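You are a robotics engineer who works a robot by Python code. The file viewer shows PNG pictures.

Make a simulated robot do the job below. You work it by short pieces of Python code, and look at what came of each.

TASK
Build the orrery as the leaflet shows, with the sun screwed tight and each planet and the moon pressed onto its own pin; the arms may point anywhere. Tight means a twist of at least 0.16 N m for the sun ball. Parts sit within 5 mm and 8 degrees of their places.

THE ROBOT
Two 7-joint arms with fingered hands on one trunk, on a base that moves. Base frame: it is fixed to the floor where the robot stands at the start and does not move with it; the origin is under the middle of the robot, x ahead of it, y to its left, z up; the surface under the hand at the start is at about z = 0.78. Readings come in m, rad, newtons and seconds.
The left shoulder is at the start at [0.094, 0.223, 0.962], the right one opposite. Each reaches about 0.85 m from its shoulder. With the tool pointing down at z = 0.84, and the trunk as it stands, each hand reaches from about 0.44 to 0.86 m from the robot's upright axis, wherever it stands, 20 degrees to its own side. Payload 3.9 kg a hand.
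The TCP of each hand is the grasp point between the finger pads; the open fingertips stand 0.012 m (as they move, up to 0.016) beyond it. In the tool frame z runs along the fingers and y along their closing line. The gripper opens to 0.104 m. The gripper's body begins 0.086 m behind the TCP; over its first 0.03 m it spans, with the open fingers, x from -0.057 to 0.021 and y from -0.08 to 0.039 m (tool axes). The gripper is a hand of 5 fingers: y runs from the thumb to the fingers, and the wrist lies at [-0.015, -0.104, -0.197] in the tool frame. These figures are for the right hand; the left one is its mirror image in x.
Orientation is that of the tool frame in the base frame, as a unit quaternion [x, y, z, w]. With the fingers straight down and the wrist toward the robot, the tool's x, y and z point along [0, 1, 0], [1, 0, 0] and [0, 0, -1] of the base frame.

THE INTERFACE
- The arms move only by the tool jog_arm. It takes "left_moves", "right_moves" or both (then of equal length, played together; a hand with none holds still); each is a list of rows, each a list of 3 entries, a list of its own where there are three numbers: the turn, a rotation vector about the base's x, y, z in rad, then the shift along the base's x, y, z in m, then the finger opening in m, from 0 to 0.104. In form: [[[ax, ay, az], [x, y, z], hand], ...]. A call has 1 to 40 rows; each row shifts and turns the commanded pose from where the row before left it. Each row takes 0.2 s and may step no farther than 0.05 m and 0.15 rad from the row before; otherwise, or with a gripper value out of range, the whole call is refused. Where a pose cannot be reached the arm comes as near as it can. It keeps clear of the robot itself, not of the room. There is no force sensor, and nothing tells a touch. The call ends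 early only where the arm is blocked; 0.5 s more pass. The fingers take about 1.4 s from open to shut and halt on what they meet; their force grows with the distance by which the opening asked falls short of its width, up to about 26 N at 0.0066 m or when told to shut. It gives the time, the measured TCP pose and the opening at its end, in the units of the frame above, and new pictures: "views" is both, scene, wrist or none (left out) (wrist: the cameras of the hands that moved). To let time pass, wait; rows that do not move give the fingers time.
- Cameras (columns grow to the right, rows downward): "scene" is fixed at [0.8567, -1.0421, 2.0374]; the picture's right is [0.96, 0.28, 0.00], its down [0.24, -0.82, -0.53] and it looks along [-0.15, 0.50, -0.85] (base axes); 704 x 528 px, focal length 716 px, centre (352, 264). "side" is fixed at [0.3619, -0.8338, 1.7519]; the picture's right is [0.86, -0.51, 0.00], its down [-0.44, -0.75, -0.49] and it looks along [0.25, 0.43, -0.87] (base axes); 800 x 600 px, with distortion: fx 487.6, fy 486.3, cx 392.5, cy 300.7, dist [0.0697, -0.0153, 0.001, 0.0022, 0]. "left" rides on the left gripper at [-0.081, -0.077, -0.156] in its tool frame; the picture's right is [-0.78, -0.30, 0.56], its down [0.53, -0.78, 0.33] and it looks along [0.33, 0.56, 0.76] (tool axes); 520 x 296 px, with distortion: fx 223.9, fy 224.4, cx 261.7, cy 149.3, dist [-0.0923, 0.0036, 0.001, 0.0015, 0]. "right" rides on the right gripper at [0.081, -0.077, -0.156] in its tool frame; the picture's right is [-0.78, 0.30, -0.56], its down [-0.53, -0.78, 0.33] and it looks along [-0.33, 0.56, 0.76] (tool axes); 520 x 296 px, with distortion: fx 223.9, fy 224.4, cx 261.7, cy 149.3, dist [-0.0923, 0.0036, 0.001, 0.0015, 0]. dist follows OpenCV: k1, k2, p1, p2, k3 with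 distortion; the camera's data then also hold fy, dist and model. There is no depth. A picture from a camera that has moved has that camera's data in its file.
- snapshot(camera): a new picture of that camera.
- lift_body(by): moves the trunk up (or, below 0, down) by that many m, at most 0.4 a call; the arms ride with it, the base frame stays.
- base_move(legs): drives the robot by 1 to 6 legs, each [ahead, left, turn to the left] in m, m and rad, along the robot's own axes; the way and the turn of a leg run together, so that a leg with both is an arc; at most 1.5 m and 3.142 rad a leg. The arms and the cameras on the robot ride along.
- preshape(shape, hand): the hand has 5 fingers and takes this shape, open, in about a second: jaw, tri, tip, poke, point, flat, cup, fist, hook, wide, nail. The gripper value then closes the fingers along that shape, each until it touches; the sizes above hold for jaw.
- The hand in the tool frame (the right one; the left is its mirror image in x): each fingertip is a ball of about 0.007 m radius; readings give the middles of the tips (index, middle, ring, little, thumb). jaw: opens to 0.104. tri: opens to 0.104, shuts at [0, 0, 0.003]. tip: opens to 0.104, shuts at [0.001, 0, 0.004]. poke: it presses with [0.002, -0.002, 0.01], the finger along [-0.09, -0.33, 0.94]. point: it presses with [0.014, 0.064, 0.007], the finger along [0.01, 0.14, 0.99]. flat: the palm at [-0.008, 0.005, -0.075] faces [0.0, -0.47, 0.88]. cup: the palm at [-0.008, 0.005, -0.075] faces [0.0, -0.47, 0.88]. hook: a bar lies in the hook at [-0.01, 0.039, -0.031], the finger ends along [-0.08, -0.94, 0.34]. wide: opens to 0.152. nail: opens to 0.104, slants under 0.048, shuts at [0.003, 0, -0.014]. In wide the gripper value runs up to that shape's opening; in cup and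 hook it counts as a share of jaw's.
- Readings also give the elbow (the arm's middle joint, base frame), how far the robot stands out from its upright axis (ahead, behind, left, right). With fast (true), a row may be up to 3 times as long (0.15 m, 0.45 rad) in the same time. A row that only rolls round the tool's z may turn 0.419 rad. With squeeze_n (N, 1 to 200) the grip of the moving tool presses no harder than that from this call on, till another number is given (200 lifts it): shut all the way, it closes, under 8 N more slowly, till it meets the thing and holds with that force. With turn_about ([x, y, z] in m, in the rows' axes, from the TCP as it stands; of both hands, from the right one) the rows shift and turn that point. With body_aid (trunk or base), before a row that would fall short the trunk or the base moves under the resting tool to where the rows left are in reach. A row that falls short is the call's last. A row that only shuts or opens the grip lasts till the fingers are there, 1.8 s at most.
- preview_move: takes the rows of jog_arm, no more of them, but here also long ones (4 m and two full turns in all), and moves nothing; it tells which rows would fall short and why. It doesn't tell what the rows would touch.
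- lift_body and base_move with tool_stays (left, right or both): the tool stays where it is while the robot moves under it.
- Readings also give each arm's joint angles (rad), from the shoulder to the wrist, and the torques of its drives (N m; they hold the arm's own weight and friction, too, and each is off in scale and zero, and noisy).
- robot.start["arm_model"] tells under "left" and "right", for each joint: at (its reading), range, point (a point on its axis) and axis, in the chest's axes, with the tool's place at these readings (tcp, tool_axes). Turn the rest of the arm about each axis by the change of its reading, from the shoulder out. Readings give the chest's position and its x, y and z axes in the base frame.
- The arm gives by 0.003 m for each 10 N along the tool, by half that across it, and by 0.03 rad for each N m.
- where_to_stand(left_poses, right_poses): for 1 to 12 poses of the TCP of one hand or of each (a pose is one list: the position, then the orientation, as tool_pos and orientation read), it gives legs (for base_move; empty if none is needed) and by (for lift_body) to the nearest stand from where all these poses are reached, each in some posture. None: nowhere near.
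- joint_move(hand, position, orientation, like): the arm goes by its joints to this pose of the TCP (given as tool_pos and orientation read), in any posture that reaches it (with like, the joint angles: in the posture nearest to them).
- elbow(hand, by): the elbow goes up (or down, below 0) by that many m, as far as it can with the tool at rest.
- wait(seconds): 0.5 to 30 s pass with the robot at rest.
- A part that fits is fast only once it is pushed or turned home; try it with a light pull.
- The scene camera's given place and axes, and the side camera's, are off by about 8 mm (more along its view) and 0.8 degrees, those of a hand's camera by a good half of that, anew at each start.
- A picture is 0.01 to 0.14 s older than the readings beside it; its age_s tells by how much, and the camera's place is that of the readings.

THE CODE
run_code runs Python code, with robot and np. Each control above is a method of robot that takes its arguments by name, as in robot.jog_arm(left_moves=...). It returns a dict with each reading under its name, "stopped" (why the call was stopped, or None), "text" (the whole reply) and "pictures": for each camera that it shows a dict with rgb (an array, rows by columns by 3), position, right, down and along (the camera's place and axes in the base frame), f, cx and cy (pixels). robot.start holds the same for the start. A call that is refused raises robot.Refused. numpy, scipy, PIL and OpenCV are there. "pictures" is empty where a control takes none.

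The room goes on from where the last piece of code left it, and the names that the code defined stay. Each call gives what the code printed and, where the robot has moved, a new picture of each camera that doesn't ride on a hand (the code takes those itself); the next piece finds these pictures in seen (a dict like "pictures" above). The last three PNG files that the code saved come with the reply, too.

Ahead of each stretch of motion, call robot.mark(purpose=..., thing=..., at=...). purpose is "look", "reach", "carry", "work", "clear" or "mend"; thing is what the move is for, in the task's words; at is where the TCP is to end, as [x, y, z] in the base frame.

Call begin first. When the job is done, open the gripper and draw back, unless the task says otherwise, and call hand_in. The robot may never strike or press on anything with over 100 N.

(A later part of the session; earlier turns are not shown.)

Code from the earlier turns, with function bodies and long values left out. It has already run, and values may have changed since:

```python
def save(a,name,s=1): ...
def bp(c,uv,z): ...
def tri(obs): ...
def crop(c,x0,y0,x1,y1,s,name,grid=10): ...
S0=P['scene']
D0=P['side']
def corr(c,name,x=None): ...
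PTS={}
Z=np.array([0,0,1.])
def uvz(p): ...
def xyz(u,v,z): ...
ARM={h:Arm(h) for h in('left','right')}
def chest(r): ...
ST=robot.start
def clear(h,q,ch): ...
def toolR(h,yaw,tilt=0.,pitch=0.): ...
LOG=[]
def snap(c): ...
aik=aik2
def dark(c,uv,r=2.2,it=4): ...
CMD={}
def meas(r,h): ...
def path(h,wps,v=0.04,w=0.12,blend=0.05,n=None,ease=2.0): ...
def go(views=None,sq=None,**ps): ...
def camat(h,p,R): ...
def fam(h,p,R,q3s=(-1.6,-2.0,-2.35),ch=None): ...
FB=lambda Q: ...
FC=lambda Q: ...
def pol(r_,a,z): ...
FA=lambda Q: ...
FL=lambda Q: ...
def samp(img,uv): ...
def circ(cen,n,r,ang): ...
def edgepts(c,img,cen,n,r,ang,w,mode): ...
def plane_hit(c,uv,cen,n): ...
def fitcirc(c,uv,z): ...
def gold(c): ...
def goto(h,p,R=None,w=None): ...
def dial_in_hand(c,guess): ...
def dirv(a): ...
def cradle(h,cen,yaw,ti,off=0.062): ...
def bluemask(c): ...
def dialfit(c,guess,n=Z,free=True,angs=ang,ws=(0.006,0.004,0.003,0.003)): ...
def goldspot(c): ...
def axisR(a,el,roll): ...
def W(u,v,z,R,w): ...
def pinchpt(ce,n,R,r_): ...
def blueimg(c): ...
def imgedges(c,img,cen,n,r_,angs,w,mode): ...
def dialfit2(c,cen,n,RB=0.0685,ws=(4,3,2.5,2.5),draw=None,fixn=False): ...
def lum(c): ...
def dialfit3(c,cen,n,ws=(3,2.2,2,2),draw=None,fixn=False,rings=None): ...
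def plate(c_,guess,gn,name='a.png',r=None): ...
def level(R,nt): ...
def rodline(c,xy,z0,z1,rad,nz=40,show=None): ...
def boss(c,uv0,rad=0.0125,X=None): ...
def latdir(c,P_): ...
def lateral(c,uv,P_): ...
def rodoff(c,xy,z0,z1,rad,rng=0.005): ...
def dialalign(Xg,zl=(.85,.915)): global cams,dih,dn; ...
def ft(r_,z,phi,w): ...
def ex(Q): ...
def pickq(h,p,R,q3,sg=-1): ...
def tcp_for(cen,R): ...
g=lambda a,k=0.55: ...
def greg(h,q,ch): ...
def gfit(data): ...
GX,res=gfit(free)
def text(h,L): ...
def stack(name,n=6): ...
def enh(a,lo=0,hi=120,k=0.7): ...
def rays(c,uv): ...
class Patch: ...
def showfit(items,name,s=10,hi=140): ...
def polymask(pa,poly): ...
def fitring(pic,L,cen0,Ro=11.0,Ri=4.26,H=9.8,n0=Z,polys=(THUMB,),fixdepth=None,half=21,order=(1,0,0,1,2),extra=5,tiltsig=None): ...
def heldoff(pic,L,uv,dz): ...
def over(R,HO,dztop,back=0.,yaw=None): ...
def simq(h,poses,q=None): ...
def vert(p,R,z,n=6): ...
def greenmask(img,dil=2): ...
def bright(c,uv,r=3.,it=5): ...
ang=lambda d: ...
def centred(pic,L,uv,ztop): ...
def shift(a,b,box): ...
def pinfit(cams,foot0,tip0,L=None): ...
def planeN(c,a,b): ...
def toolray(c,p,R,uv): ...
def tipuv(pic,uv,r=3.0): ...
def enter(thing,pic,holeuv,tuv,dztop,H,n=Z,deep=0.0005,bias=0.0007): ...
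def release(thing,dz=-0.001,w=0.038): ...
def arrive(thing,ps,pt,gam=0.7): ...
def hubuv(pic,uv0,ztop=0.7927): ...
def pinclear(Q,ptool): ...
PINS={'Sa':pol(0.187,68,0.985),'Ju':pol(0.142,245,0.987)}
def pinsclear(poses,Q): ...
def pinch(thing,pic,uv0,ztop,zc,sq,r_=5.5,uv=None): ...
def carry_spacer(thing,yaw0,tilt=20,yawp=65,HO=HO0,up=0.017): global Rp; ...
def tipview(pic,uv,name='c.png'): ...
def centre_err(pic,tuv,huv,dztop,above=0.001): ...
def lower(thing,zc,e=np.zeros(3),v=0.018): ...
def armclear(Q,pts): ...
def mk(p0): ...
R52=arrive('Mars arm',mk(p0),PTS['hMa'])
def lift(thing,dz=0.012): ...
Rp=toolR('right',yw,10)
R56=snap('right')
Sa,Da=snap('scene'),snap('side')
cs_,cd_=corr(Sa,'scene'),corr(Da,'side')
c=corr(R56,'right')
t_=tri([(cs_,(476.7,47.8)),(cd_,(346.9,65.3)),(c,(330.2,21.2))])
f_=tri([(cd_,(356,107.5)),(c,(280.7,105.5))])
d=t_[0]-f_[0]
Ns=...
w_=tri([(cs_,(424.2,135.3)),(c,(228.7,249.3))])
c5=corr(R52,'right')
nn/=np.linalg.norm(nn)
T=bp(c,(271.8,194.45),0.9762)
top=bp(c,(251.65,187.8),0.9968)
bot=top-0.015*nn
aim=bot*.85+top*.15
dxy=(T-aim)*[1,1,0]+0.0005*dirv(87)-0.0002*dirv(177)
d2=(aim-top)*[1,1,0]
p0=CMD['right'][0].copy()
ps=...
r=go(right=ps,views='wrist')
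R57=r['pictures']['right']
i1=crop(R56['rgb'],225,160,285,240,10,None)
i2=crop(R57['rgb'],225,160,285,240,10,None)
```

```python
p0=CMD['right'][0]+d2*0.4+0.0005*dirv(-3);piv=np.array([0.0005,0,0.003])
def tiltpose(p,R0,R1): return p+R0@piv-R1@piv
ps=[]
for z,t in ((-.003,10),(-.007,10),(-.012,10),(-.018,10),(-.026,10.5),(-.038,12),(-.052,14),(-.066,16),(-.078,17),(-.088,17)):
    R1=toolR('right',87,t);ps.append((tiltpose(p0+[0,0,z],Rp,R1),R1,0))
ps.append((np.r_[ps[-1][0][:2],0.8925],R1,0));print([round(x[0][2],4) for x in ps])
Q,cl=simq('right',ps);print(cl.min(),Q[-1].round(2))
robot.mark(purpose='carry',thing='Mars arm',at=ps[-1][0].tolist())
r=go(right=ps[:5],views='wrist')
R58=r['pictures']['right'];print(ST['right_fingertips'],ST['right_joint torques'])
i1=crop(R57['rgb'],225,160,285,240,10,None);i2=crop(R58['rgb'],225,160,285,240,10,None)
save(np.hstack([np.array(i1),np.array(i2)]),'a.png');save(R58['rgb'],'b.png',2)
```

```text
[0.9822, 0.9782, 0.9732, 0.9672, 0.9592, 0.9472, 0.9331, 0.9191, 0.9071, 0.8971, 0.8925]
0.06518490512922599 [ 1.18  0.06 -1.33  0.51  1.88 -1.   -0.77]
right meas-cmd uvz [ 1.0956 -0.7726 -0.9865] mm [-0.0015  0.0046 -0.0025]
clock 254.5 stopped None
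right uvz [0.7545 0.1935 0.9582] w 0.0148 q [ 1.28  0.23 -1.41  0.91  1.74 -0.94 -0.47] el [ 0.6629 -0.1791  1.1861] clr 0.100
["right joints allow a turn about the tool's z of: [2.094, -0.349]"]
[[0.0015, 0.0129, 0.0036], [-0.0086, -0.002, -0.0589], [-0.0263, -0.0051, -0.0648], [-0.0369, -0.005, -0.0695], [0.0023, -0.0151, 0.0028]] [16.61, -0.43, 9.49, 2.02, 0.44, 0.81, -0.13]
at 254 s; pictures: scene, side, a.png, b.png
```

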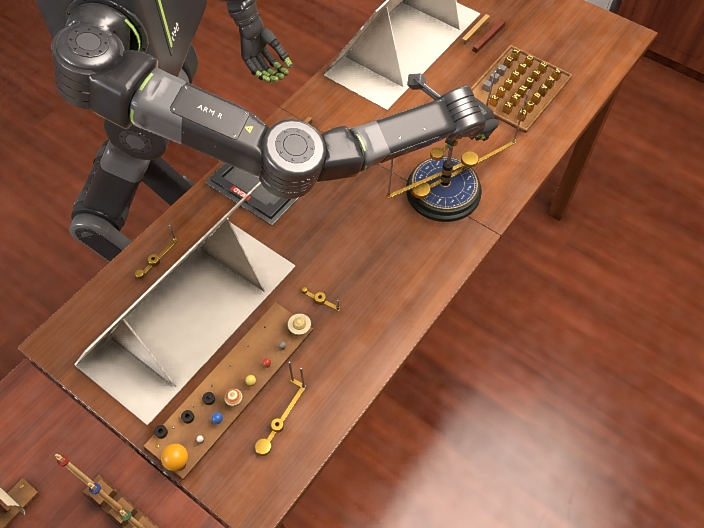

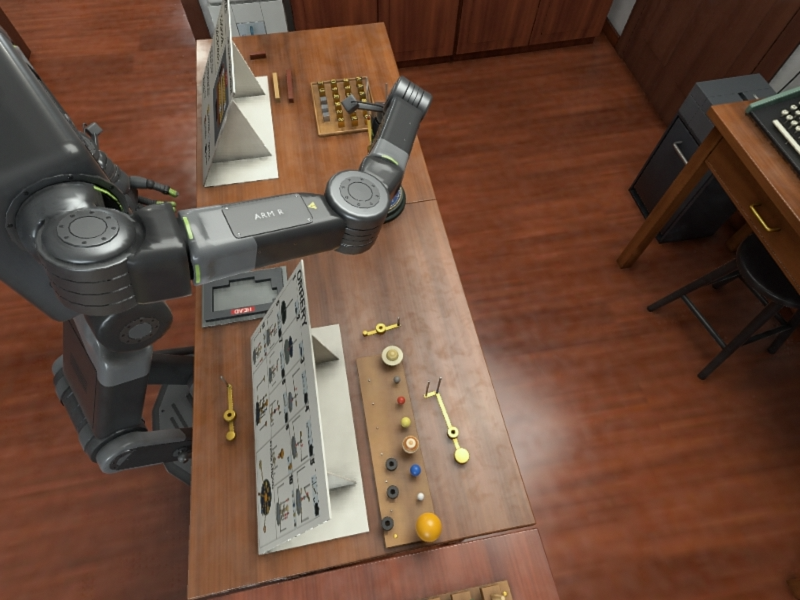

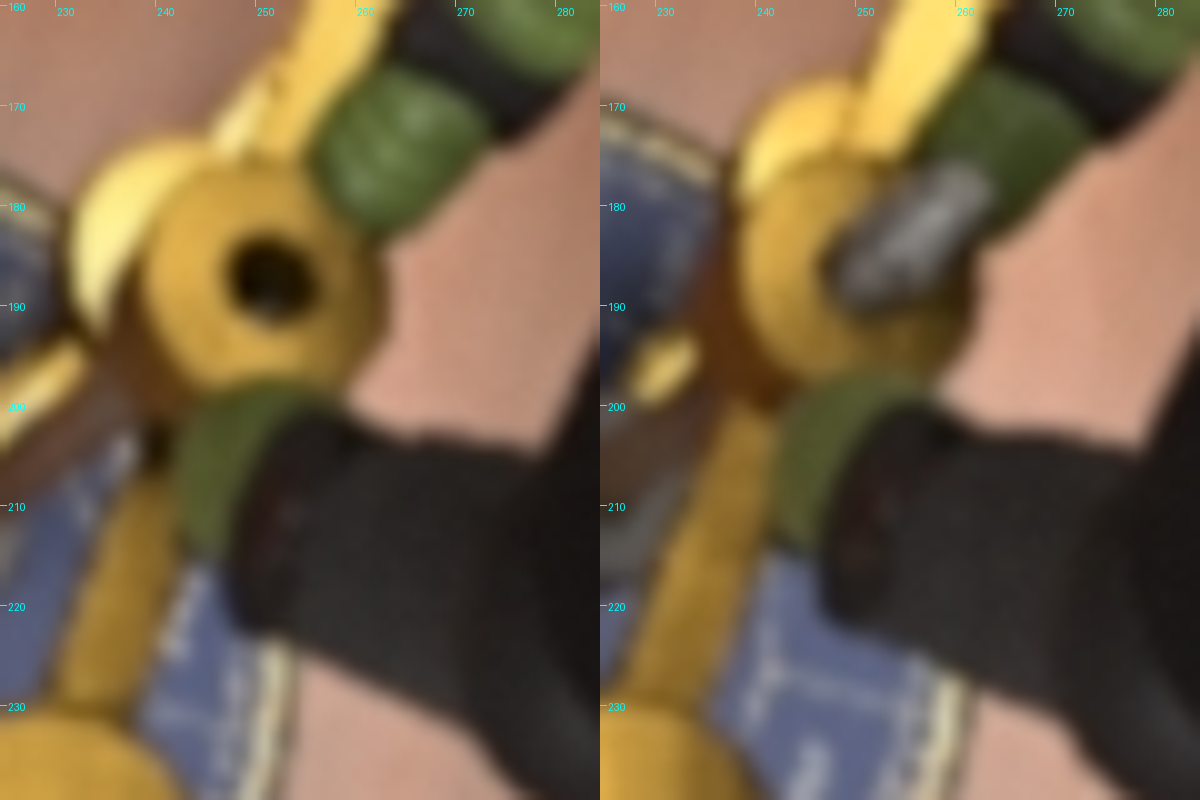

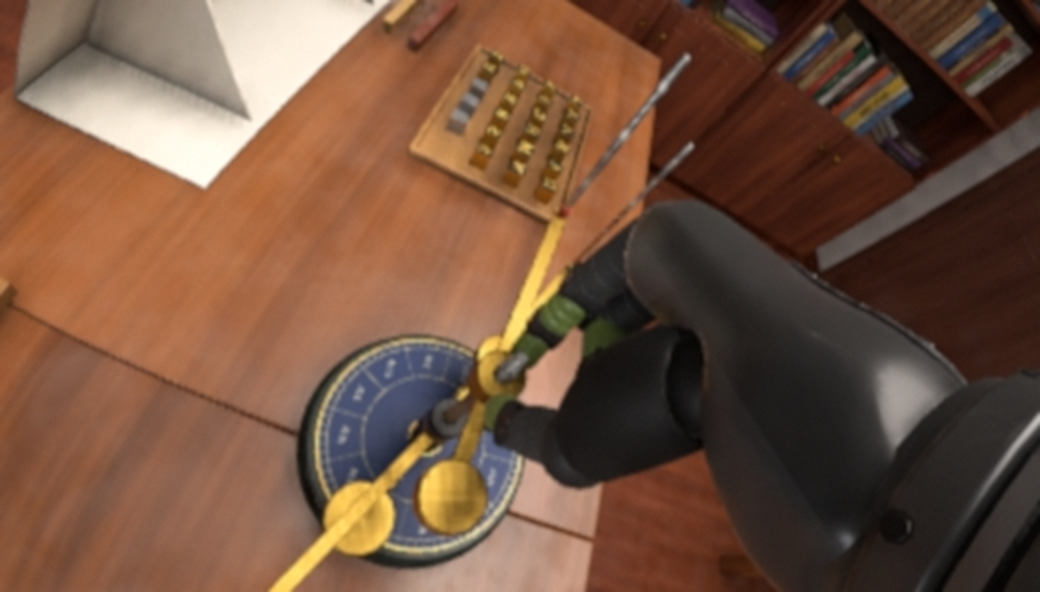

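```python
e=centre_err(R58,(250.6,186.7),(252.0,187.9),-0.003,0.0)
ps2=[(p_+e,R_,w_) for p_,R_,w_ in ps[5:]]
robot.mark(purpose='carry',thing='Mars arm',at=ps2[-1][0].tolist())
r=go(right=ps2,views='wrist')
R59=r['pictures']['right'];print(ST['right_fingertips'],ST['right_joint torques'])
crop(enh(R59['rgb'].astype(float),0,220),215,160,290,240,10,'a.png');save(R59['rgb'],'b.png',2)
```

```text
e [-1.4408  0.4939  0.    ]
right meas-cmd uvz [ 1.1171 -0.2682 -1.8   ] mm [-0.0015  0.0021 -0.0009]
clock 255.9 stopped None
right uvz [0.7534 0.1945 0.8907] w 0.0147 q [ 1.17  0.08 -1.31  0.54  1.84 -1.   -0.74] el [ 0.6316 -0.1417  1.151 ] clr 0.065
["right joints allow a turn about the tool's z of: [1.92, 0.0]"]
[[0.0015, 0.0129, 0.0036], [-0.0086, -0.002, -0.0589], [-0.0263, -0.0051, -0.0648], [-0.0369, -0.005, -0.0695], [-0.0005, -0.0163, 0.0025]] [15.65, -2.46, 6.18, 3.46, 1.15, 0.26, 0.0]
at 256 s; pictures: scene, side, a.png, b.png
```

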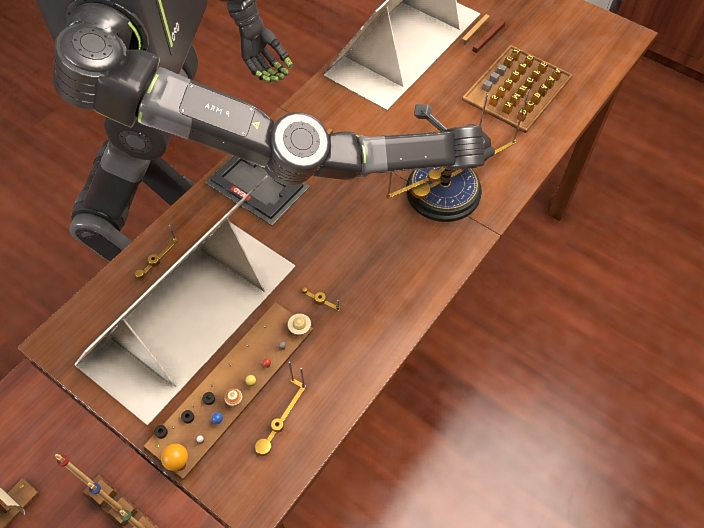

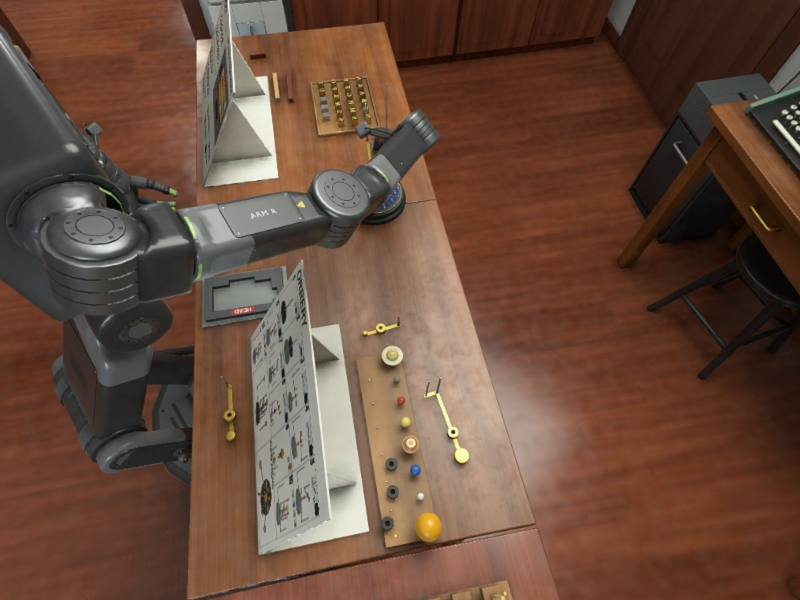

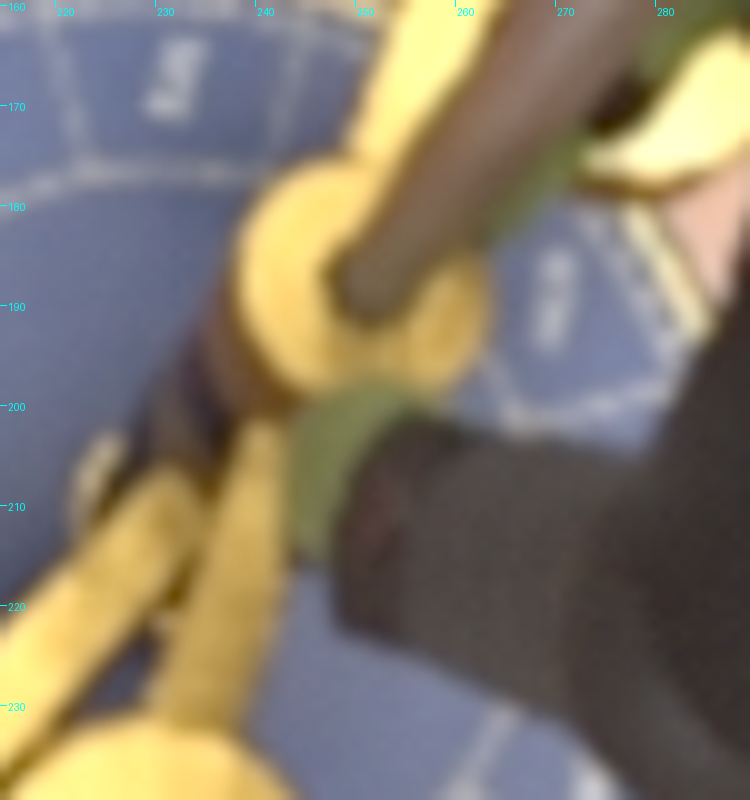

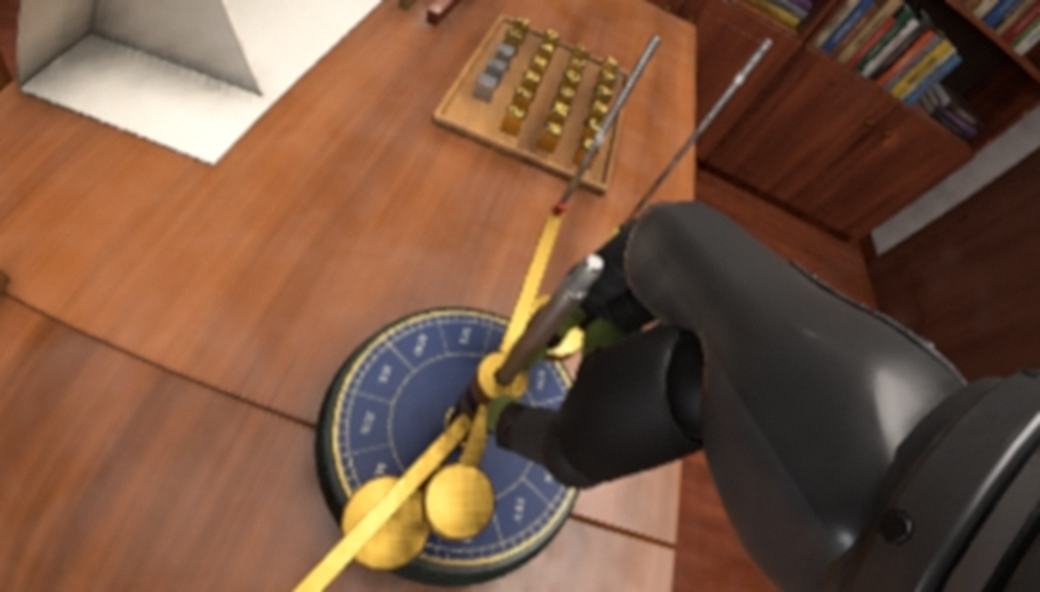

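```python
PINS['Ma']=pol(0.115,87,0.988);PINS['Sa']=pol(0.187,69,0.985);PINS['Ju']=pol(0.142,243.5,0.987)
BALLR={'bSa':0.013,'bMe':0.007,'bMa':0.008,'bVe':0.010,'bJu':0.0155,'bEa':0.010,'bMo':0.005,'bSu':0.022}
PEGS=[xyz(0.654,-0.295-0.05*i,0.797) for i in range(6)]
def fingers(w,shape='tip'):
    a=w/2+0.007;d=(w-0.04)/2
    S=[([0,a,.0035],.0065),([.001,.032+d*.7,-.012],.008),([.003,.0375+d*.4,-.032],.009),([0,-a,.003],.0075),([0,-.0355-d*.7,-.016],.009),([.001,-.037-d*.4,-.033],.011),([.002,-.039,-.051],.017),
       ([-.026,.001,-.0365],.009),([-.027,.021,-.052],.009),([-.0265,.011,-.044],.009),([-.039,-.001,-.046],.008),([-.042,.016,-.058],.009)]
    if shape=='tip': S+=[([-.009,.004,-.0295],.009),([-.01,.024,-.047],.009),([-.0095,.014,-.038],.009)]
    else: S+=[([-.011,a,.0035],.0065),([-.011,.032+d*.7,-.012],.008),([-.012,.0375+d*.4,-.032],.009)]
    return np.array([s[0] for s in S]),np.array([s[1] for s in S])
def ballclear(poses,skip=(),rings=(),shape='tip',pegs=True):
    O=[(PTS[k],r_,k) for k,r_ in BALLR.items() if k not in skip]+[(PTS[k]-[0,0,.004],0.011,k) for k in rings]+[(x,0.0015,'peg') for x in PEGS if pegs]
    if 'bSa' in BALLR and 'bSa' not in skip: O+=[(x,0.002,'ring') for x in circ(PTS['bSa'],Z,0.021,np.linspace(0,6.28,12))]
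    best=(9,)
    for i,(p,R,w) in enumerate(poses):
        C,r_=fingers(w if w>0 else 0.02,shape);C=p+C@R.T
        for X,rr,k in O:
            d=np.linalg.norm(C-X,axis=1)-r_-rr
            if d.min()<best[0]: best=(round(d.min(),4),k,int(d.argmin()),i)
    return best
for tg in (0,5,10,15):
    for yg in (70,80,90,100):
        Rg=toolR('right',yg,tg);pg=tcp_for(PTS['s4'],Rg);pg[2]=0.8022
        print(tg,yg,ballclear([(pg,Rg,0.034)],rings=('s5',)),'cam u %.3f'%uvz(pg+Rg@[.081,-.077,-.156])[0],fam('right',pg,Rg,q3s=(-1.8,))[:1])
```

```text
0 70 (0.0002, 'peg', 3, 0) cam u 0.566 []
0 80 (0.0027, 'peg', 3, 0) cam u 0.575 []
0 90 (0.0063, 'peg', 3, 0) cam u 0.587 []
0 100 (0.0025, 'peg', 0, 0) cam u 0.602 []
5 70 (0.0002, 'peg', 3, 0) cam u 0.579 []
5 80 (0.0028, 'peg', 3, 0) cam u 0.589 []
5 90 (0.0063, 'peg', 3, 0) cam u 0.601 []
5 100 (0.0025, 'peg', 0, 0) cam u 0.616 []
10 70 (0.0003, 'peg', 3, 0) cam u 0.593 []
10 80 (0.0028, 'peg', 3, 0) cam u 0.604 []
10 90 (0.0062, 'bJu', 9, 0) cam u 0.616 []
10 100 (0.0025, 'peg', 0, 0) cam u 0.630 [' 0.73  1.44 -1.71  1.16  2.69 -1.07 -2.16 c41']
15 70 (0.0003, 'peg', 3, 0) cam u 0.607 []
15 80 (0.0029, 'peg', 3, 0) cam u 0.619 []
15 90 (0.003, 'bJu', 9, 0) cam u 0.631 [' 0.70  1.43 -1.70  1.11  2.77 -1.08 -2.04 c39']
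15 100 (0.0001, 'bJu', 7, 0) cam u 0.645 [' 0.81  1.39 -1.78  1.08  2.67 -1.16 -2.10 c48']
at 256 s; pictures: none, as the robot has not moved
```

```python
p0=CMD['right'][0].copy()
def mk(p0,yg,tg,pt,zg=0.8040,w=0.034,out=0.02):
    Rg=toolR('right',yg,tg);pg=tcp_for(pt,Rg);pg[2]=zg
    return path('right',[(p0+0.008*dirv(-10)+[0,0,0.035],None,0.040),(xyz(0.79,0.10,1.0),None,None),(xyz(0.75,-0.22,1.0),Rg,None),(pg+xyz(out,0.01,.085),Rg,w),(pg+xyz(0.002,0,.035),None,None),(pg+[0,0,.008],None,None)],v=0.042,w=0.13,blend=0.05)+[(pg,Rg,w)]
for yg,tg in((92,10),(94,11),(95,12)):
    ps=mk(p0,yg,tg,PTS['s4']);Q,cl=simq('right',ps)
    print(yg,tg,len(ps),cl[-8:].round(3),Q[-1].round(2),ballclear(ps,rings=('s5',)),pinsclear(ps[3:],Q[3:]).min())
o=aik('right',ps[-1][0],ps[-1][1],chest(ST));m=(o['Q'][:,1]<1.9)&(o['Q'][:,5]<0)&(o['Q'][:,2]<0)
for q,c_ in list(zip(o['Q'][m],o['cl'][m]))[::2]: print(q.round(2),round(c_,3))
```

```text
92 10 22 [0.099 0.082 0.066 0.049 0.037 0.042 0.041 0.035] [ 0.59  1.47 -1.58  1.19  2.76 -1.   -2.11] (0.0062, 'peg', 0, 21) 0.05966054600941639
94 11 22 [0.104 0.087 0.071 0.054 0.043 0.047 0.042 0.037] [ 0.57  1.46 -1.55  1.17  2.71 -1.04 -2.09] (0.0054, 'peg', 0, 21) 0.05965403716194012
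95 12 22 [0.108 0.091 0.076 0.059 0.047 0.05  0.043 0.037] [ 0.57  1.44 -1.52  1.15  2.69 -1.08 -2.08] (0.005, 'peg', 0, 21) 0.05964931547595152
[ 1.1   1.42 -2.17  1.15  2.84 -1.05 -2.16] 0.048
[ 0.3   1.44 -1.2   1.15  2.61 -1.09 -2.04] 0.034
[-0.2   1.36 -0.53  1.15  2.39 -1.16 -1.93] 0.018
[-0.35  1.26 -0.2   1.15  2.19 -1.25 -1.85] 0.002
at 256 s; pictures: none, as the robot has not moved
```

```python
p0,R60=release('Mars arm',-0.0015)
Rg=toolR('right',93,11)
R61=arrive('fourth spacer',mk(p0,93,11,PTS['s4'],0.8045),PTS['s4'],0.6)
save(R60['rgb'],'c.png',2)
```

```text
right meas-cmd uvz [ 0.9028  0.6116 -1.4   ] mm [-0.0012  0.0022  0.001 ]
clock 257.4 stopped None
right uvz [0.7532 0.1954 0.8896] w 0.0372 q [ 1.17  0.07 -1.31  0.53  1.84 -1.   -0.75] el [ 0.633  -0.1389  1.1503] clr 0.064
["right joints allow a turn about the tool's z of: [1.92, 0.0]"]
22 cl 0.036 minq6 1.02 [ 0.58  1.46 -1.55  1.17  2.73 -1.04 -2.09]
right meas-cmd uvz [2.3304 0.3624 2.    ] mm [ 0.0132 -0.0173 -0.0022]
clock 262.3 stopped None
right uvz [ 0.6712 -0.4654  0.8065] w 0.0336 q [ 0.57  1.47 -1.55  1.18  2.75 -1.03 -2.11] el [ 0.5387 -0.5493  1.233 ] clr 0.038
["right joints allow a turn about the tool's z of: [0.175, -1.571]"]
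[1.34, 7.73, 2.7, -1.15, -0.52, 0.74, 0.01] [-2.94 -3.35 -4.03  0.32 -1.28  1.2  -0.02]
at 262 s; pictures: scene, side, a.png, b.png, c.png
```

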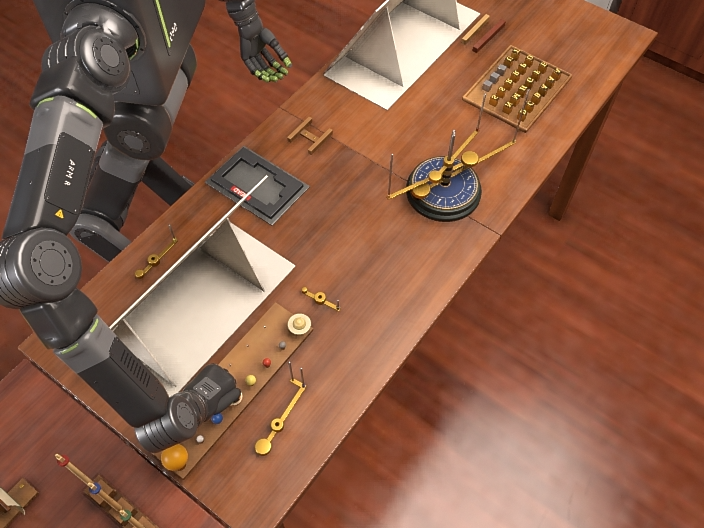

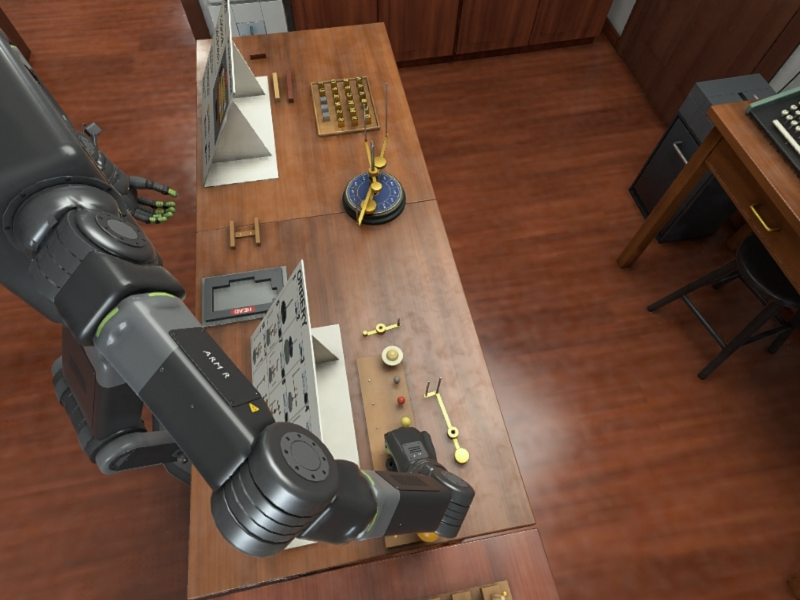

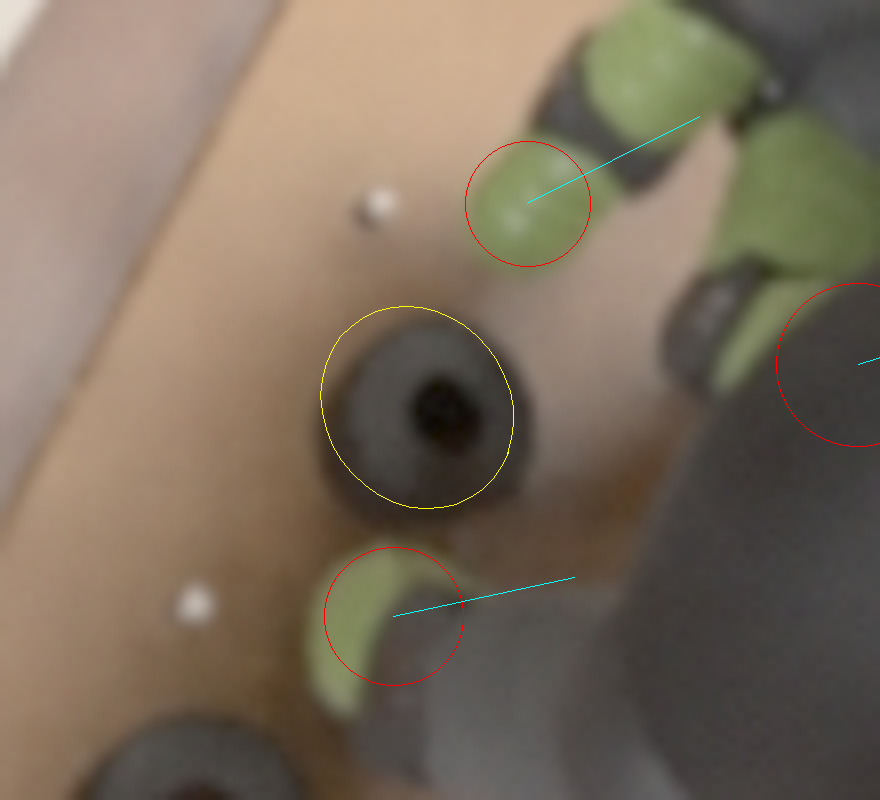

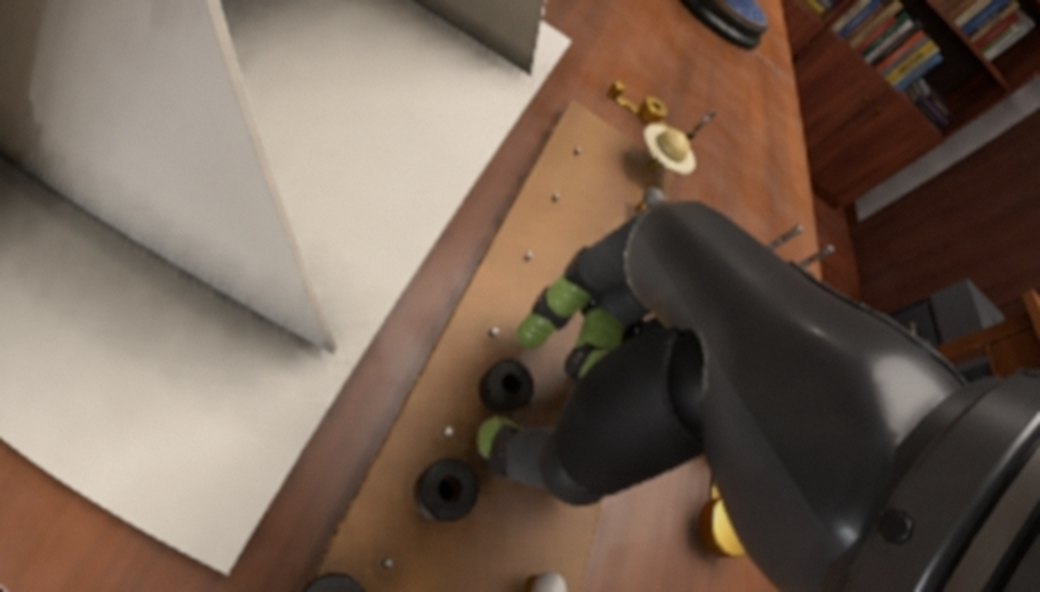

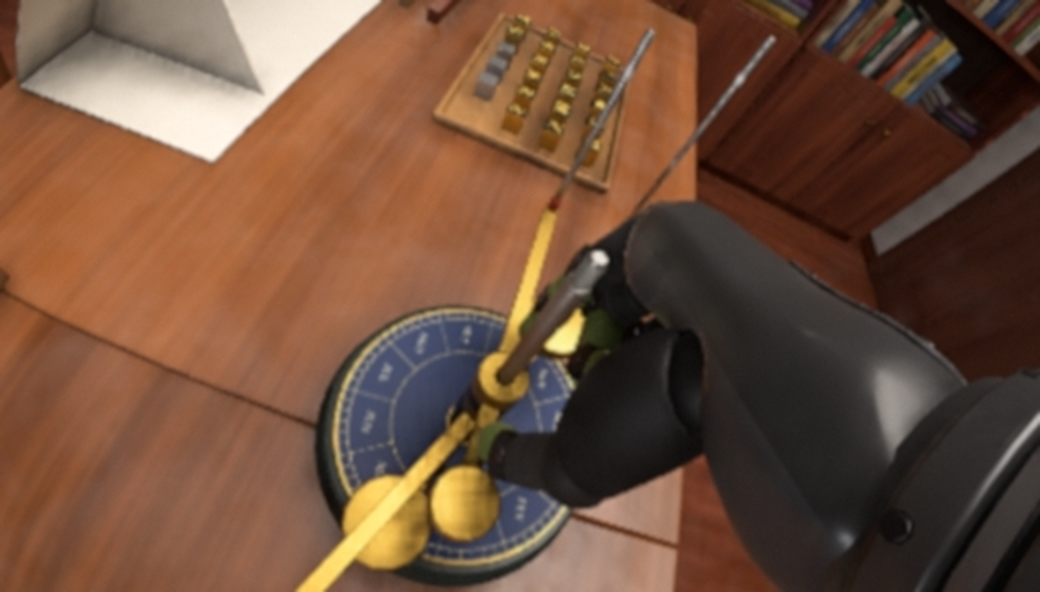

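```python
def contact(L=None):
    L=L or ST;d=text('right',L)-res[-1]
    t,R,pts,ax=ARM['right'].fk(np.array(L['right_joint angles']),chest(L))
    J=np.r_[np.cross(ax,t-pts).T,ax.T];w=np.array([1,1,1,1.5,4,4,4])
    A=J.T;reg=np.diag([.05,.05,.02,2,2,4]);x=np.linalg.lstsq(np.vstack([-A*w[:,None],reg]),np.r_[d*w,np.zeros(6)],rcond=None)[0]
    print('F uvz',uvz(x[:3]).round(1),'M',uvz(x[3:]).round(2))
    A=J.T[:,[2,3,4]];x=np.linalg.lstsq(-A*w[:,None],d*w,rcond=None)[0];print('Fz only',x[0].round(1),'at offset',uvz(np.array([-x[2],x[1],0])/x[0]).round(3),'res',(d+A@x).round(2))
contact();print(ST['right_fingertips'],LOG[-2]['right_fingertips'])
Sa,Da=seen['scene'],seen['side']
i1=crop(g(Sa['rgb'],.7),195,360,265,430,9,None,grid=0);i2=crop(S0['rgb'],195,360,265,430,9,None,grid=0)
save(np.hstack([np.array(i1),np.array(i2)]),'a.png')
```

```text
F uvz [ 2.   0.3 14.3] M [ 0.2  -0.03  0.02]
Fz only 14.8 at offset [0.033 0.024 0.   ] res [ 0.45  0.46 -0.9   0.54 -0.13 -0.07 -0.15]
[[0.0, 0.0249, 0.0034], [-0.0089, -0.004, -0.0472], [-0.0243, -0.0089, -0.0547], [-0.0359, -0.008, -0.0616], [-0.0008, -0.024, 0.0035]] [[0.0005, 0.0261, 0.0045], [-0.0081, -0.0043, -0.0473], [-0.025, -0.0074, -0.0559], [-0.0361, -0.0079, -0.062], [0.0001, -0.0273, 0.0026]]
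at 262 s; pictures: a.png
```

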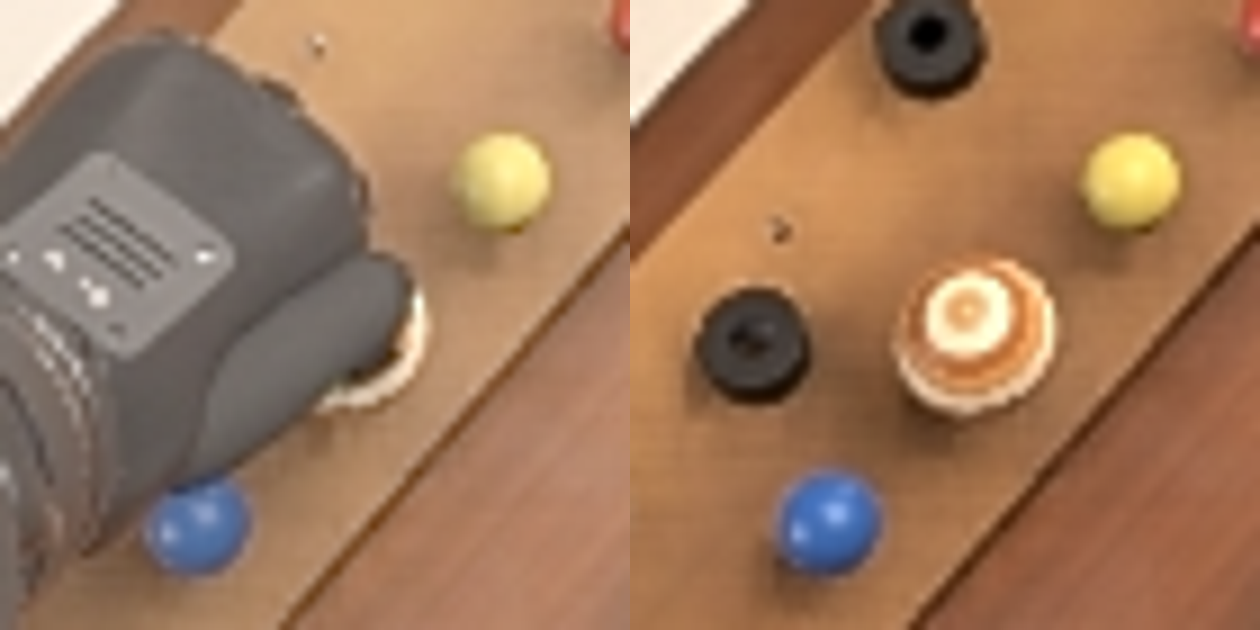

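```python
def fingers(w,shape='tip'):
    a=w/2+0.007;d=(w-0.04)/2
    S=[([0,a,.0035],.0065),([.001,.032+d*.7,-.012],.008),([.003,.0375+d*.4,-.032],.009),([0,-a,.003],.0075),([0,-.0355-d*.7,-.016],.009),([.001,-.037-d*.4,-.033],.011),([.002,-.039,-.051],.017),
       ([-.027,-.003,-.031],.009),([-.028,.021,-.038],.009),([-.0275,.009,-.0345],.009),([-.040,-.003,-.038],.008),([-.043,.017,-.045],.009),([-.0415,.007,-.0415],.008)]
    if shape=='tip': S+=[([-.009,.002,-.027],.009),([-.01,.026,-.035],.009),([-.0095,.014,-.031],.009)]
    else: S+=[([-.011,a,.0035],.0065),([-.011,.032+d*.7,-.012],.008),([-.012,.0375+d*.4,-.032],.009)]
    return np.array([s[0] for s in S]),np.array([s[1] for s in S])
p,R=meas(ST,'right');print('now',ballclear([(p,R,0.034)],pegs=False))
L9=[L for L in LOG if L['clock']==131.8][0];p_,R_=meas(L9,'right');print('s1',ballclear([(p_,R_,0.038)],pegs=False))
L9=[L for L in LOG if L['clock']==191.2][0];p_,R_=meas(L9,'right');print('s2',ballclear([(p_,R_,0.03)],pegs=False))
L9=[L for L in LOG if L['clock']==230.3][0];p_,R_=meas(L9,'right');print('s3',ballclear([(p_,R_,0.03)],pegs=False))
c=corr(R61,'right');uv=dark(R61,(255.3,191.6),5.5);s4=bp(c,uv,0.7991);print(uv,uvz(s4))
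print('pegs',uvz(bp(c,(247.2,165.2),0.797)),uvz(bp(c,(224.0,215.2),0.797)),'s5',uvz(bp(c,(224.5,243.5),0.7991)))
q0=np.array(ST['right_joint angles'])
for tg in (-6,-3,0,3,6):
    for yg in (85,92,100,108):
        R1=toolR('right',yg,tg);pg=tcp_for(s4,R1);pg[2]=0.801
        q,e=ARM['right'].ik(pg,R1,chest(ST),q0)
        print(tg,yg,ballclear([(pg,R1,0.031)],pegs=False),ballclear([(pg,R1,0.031)],skip=BALLR,rings=('s5',)),q.round(2),round(e,4),round(clear('right',q,chest(ST)),3))
```

```text
now (0.0014, 'bJu', 8, 0)
s1 (0.0097, 'ring', 7, 0)
s2 (0.0074, 'ring', 12, 0)
s3 (0.0109, 'bMa', 12, 0)
[255.4128 191.8388] [ 0.6711 -0.4662  0.7991]
pegs [ 0.6555 -0.4463  0.797 ] [ 0.6553 -0.4955  0.797 ] s5 [ 0.6639 -0.5145  0.7991]
-6 85 (0.0062, 'bJu', 8, 0) (0.0077, 's5', 4, 0) [-1.05  1.31  0.24  1.43  2.53 -0.73 -2.1 ] 0.0 -0.018
-6 92 (0.007, 'bJu', 8, 0) (0.0086, 's5', 4, 0) [-1.03  1.44  0.09  1.39  2.75 -0.76 -2.32] 0.0 -0.001
-6 100 (0.0065, 'bJu', 9, 0) (0.0057, 'peg', 0, 0) [-0.65  1.51 -0.35  1.34  2.8  -0.83 -2.44] 0.0 0.012
-6 108 (0.0068, 'bJu', 9, 0) (0.0024, 'peg', 0, 0) [ 0.51  1.52 -1.54  1.3   2.81 -0.9  -2.54] 0.0 0.025
-3 85 (0.0042, 'bJu', 8, 0) (0.008, 's5', 4, 0) [-1.06  1.43  0.12  1.39  2.75 -0.72 -2.19] 0.0001 -0.003
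-3 92 (0.0048, 'bJu', 8, 0) (0.0089, 'peg', 0, 0) [-0.85  1.47 -0.11  1.35  2.75 -0.8  -2.27] 0.0001 0.006
-3 100 (0.0044, 'bJu', 9, 0) (0.0057, 'peg', 0, 0) [ 0.35  1.53 -1.38  1.31  2.84 -0.86 -2.42] 0.0001 0.022
-3 108 (0.0045, 'bJu', 9, 0) (0.0025, 'peg', 0, 0) [ 0.54  1.5  -1.54  1.27  2.75 -0.94 -2.45] 0.0001 0.03
0 85 (0.0023, 'bJu', 8, 0) (0.0082, 's5', 4, 0) [-0.89  1.45 -0.04  1.35  2.74 -0.77 -2.14] 0.0001 0.003
0 92 (0.0026, 'bJu', 8, 0) (0.0089, 'peg', 0, 0) [-0.25  1.52 -0.76  1.31  2.83 -0.83 -2.28] 0.0 0.017
0 100 (0.0022, 'bJu', 9, 0) (0.0057, 'peg', 0, 0) [ 0.53  1.51 -1.55  1.27  2.79 -0.9  -2.35] 0.0001 0.028
0 108 (0.0022, 'bJu', 9, 0) (0.0025, 'peg', 0, 0) [ 0.56  1.48 -1.54  1.24  2.69 -0.99 -2.38] 0.0 0.036
3 85 (0.0003, 'bJu', 8, 0) (0.0083, 'peg', 3, 0) [-0.6   1.48 -0.35  1.31  2.77 -0.82 -2.12] 0.0001 0.011
3 92 (0.0004, 'bJu', 8, 0) (0.0089, 'peg', 0, 0) [ 0.44  1.51 -1.46  1.27  2.84 -0.88 -2.24] 0.0 0.025
3 100 (0.0, 'bJu', 9, 0) (0.0057, 'peg', 0, 0) [ 0.55  1.48 -1.55  1.23  2.74 -0.96 -2.27] 0.0 0.034
3 108 (-0.0002, 'bJu', 9, 0) (0.0025, 'peg', 0, 0) [ 0.58  1.46 -1.54  1.2   2.64 -1.04 -2.31] 0.0 0.038
6 85 (-0.0015, 'bJu', 8, 0) (0.0083, 'peg', 3, 0) [-0.22  1.49 -0.75  1.26  2.77 -0.88 -2.08] 0.0001 0.018
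6 92 (-0.0017, 'bJu', 8, 0) (0.0089, 'peg', 0, 0) [ 0.54  1.49 -1.55  1.23  2.8  -0.93 -2.18] 0.0 0.031
6 100 (-0.0021, 'bJu', 9, 0) (0.0057, 'peg', 0, 0) [ 0.58  1.46 -1.54  1.19  2.69 -1.01 -2.21] 0.0 0.036
6 108 (-0.0025, 'bJu', 9, 0) (0.0025, 'peg', 0, 0) [ 0.6   1.43 -1.54  1.16  2.59 -1.09 -2.25] 0.0 0.041
at 262 s; pictures: none, as the robot has not moved
```

```python
Rg=toolR('right',104,-2);p,R=meas(ST,'right')
off=np.array([0.0005,0.0005,0.0037]);pg=np.r_[(s4-Rg@off)[:2],0.8040]-xyz(0.0005,0.0,0)
ps=path('right',[(CMD['right'][0]*.5+pg*.5+[0,0,0.005],toolR('right',98,4),0.032),(pg,Rg,0.031)],v=0.02,w=0.07)
Q,cl=simq('right',ps);print(len(ps),cl.round(3),Q[-1].round(2),ballclear(ps,rings=('s5',)))
R62=arrive('fourth spacer',ps,s4,0.6);contact()
```

```text
6 [0.036 0.037 0.035 0.031 0.029 0.029] [ 0.54  1.52 -1.55  1.28  2.78 -0.92 -2.41] (0.001, 'bJu', 8, 0)
6 cl 0.029 minq6 0.92 [ 0.54  1.52 -1.55  1.28  2.78 -0.92 -2.41]
right meas-cmd uvz [ 0.5351 -2.5195 -1.5   ] mm [ 0.0003 -0.0011 -0.0069]
clock 264.1 stopped None
right uvz [ 0.6716 -0.4691  0.8025] w 0.0315 q [ 0.52  1.53 -1.54  1.3   2.79 -0.91 -2.42] el [ 0.526  -0.56    1.2497] clr 0.029
["right joints allow a turn about the tool's z of: [0.0, -1.745]"]
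[3.1, 10.48, 5.51, -0.9, 0.49, -0.27, -0.04] [-0.53 -0.71 -1.08  0.3  -0.23  0.25 -0.14]
F uvz [ 0.7 -0.1  3.2] M [ 0.01  0.14 -0.02]
Fz only 3.6 at offset [-0.01  -0.017  0.   ] res [ 0.09  0.31 -0.48  0.3  -0.06 -0.03 -0.08]
at 264 s; pictures: scene, side, a.png, b.png
```

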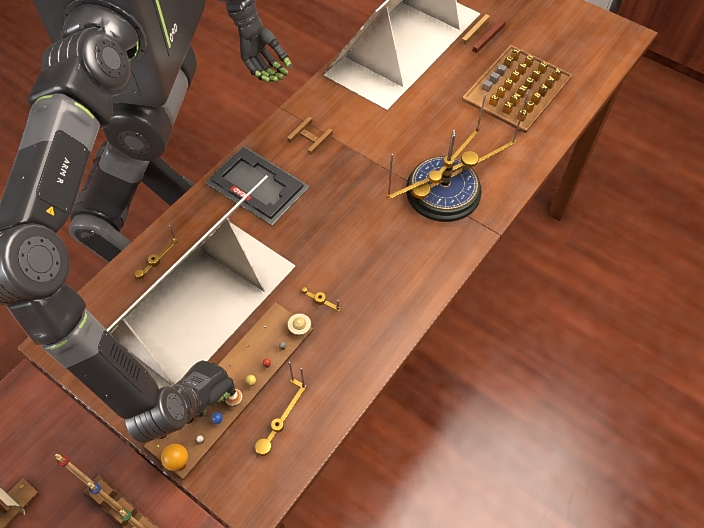

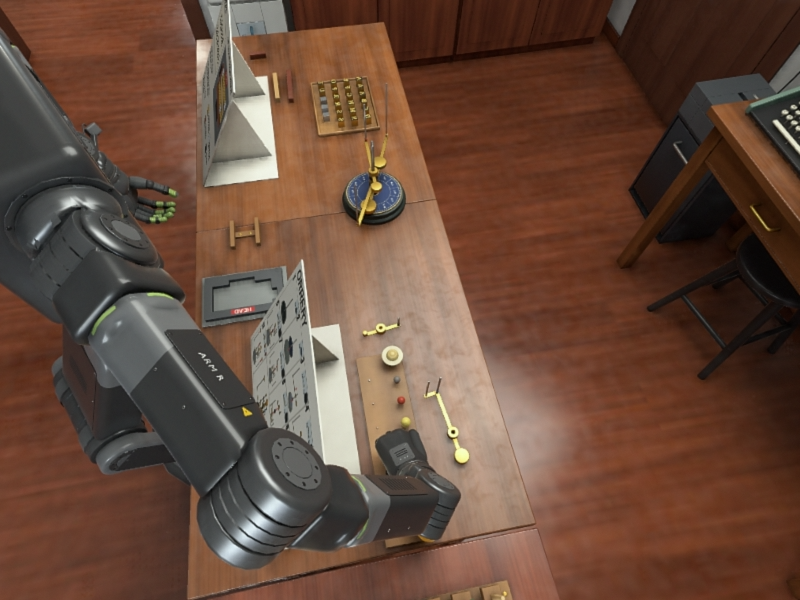

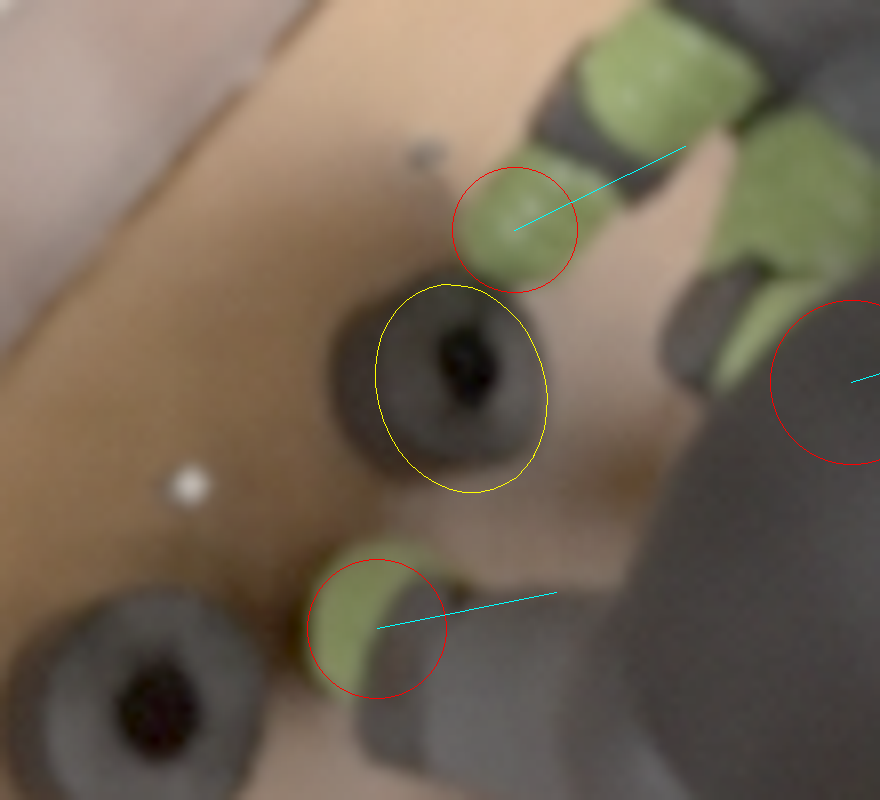

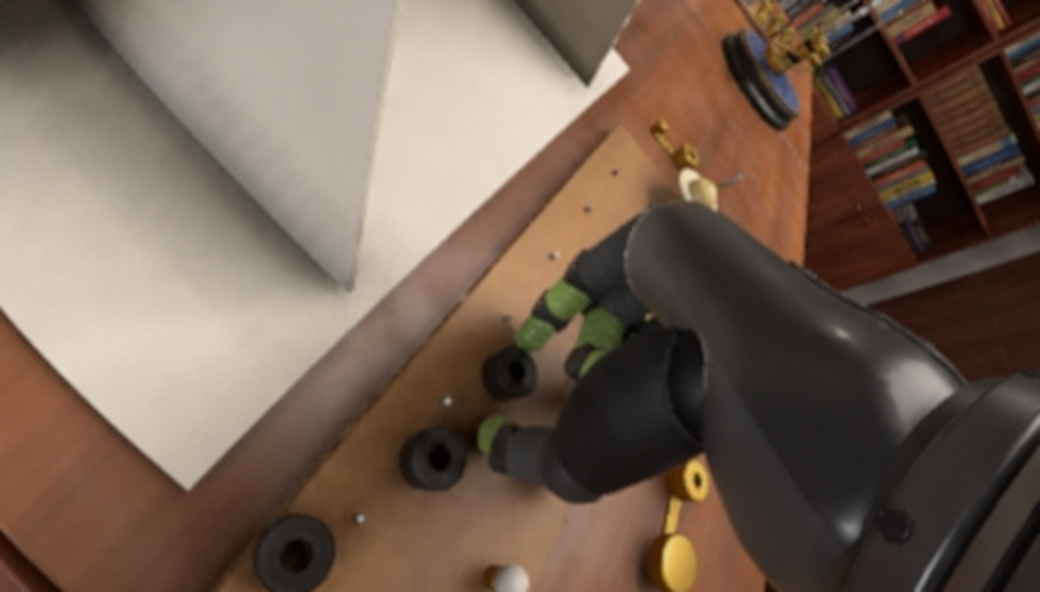

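```python
uv=dark(R62,(258.0,185.3),5.0);e=centred(R62,ST,uv,0.7991);Rc=CMD['right'][1];print(uv,(e@Rc)*1000)
e=e-0.4*Rc[:,1]*(e@Rc[:,1]);p1=CMD['right'][0]+e;p1[2]=0.8032
robot.mark(purpose='reach',thing='fourth spacer',at=p1.tolist())
r=go(right=[(p1,Rc,0.031),(p1,Rc,0.031),(p1,Rc,0.0)],views='wrist',sq=8)
R63=r['pictures']['right'];print(ST['right_fingertips']);contact()
save(np.hstack([np.array(crop(enh(x['rgb'].astype(float),0,150),225,150,290,230,7,None)) for x in (R62,R63)]),'a.png')
```

```text
[257.7614 185.2125] [ 0.8776  3.2792 -0.0306]
right meas-cmd uvz [ 0.9726 -1.7734  0.    ] mm [ 0.0041  0.     -0.0048]
clock 265.4 stopped None
right uvz [ 0.6707 -0.4667  0.8032] w 0.0142 q [ 0.52  1.53 -1.54  1.31  2.79 -0.9  -2.42] el [ 0.5285 -0.5604  1.2477] clr 0.028
["right joints allow a turn about the tool's z of: [0.0, -1.745]"]
[[0.0001, 0.0171, 0.005], [-0.0089, -0.004, -0.0472], [-0.0251, -0.0061, -0.0547], [-0.0359, -0.008, -0.0616], [0.0001, -0.0161, 0.0035]]
F uvz [1.1 1.3 4.9] M [ 0.14  0.21 -0.09]
Fz only 4.6 at offset [-0.003  0.121  0.   ] res [ 0.26  0.46 -0.9   0.39 -0.2  -0.15 -0.23]
at 265 s; pictures: scene, side, a.png
```

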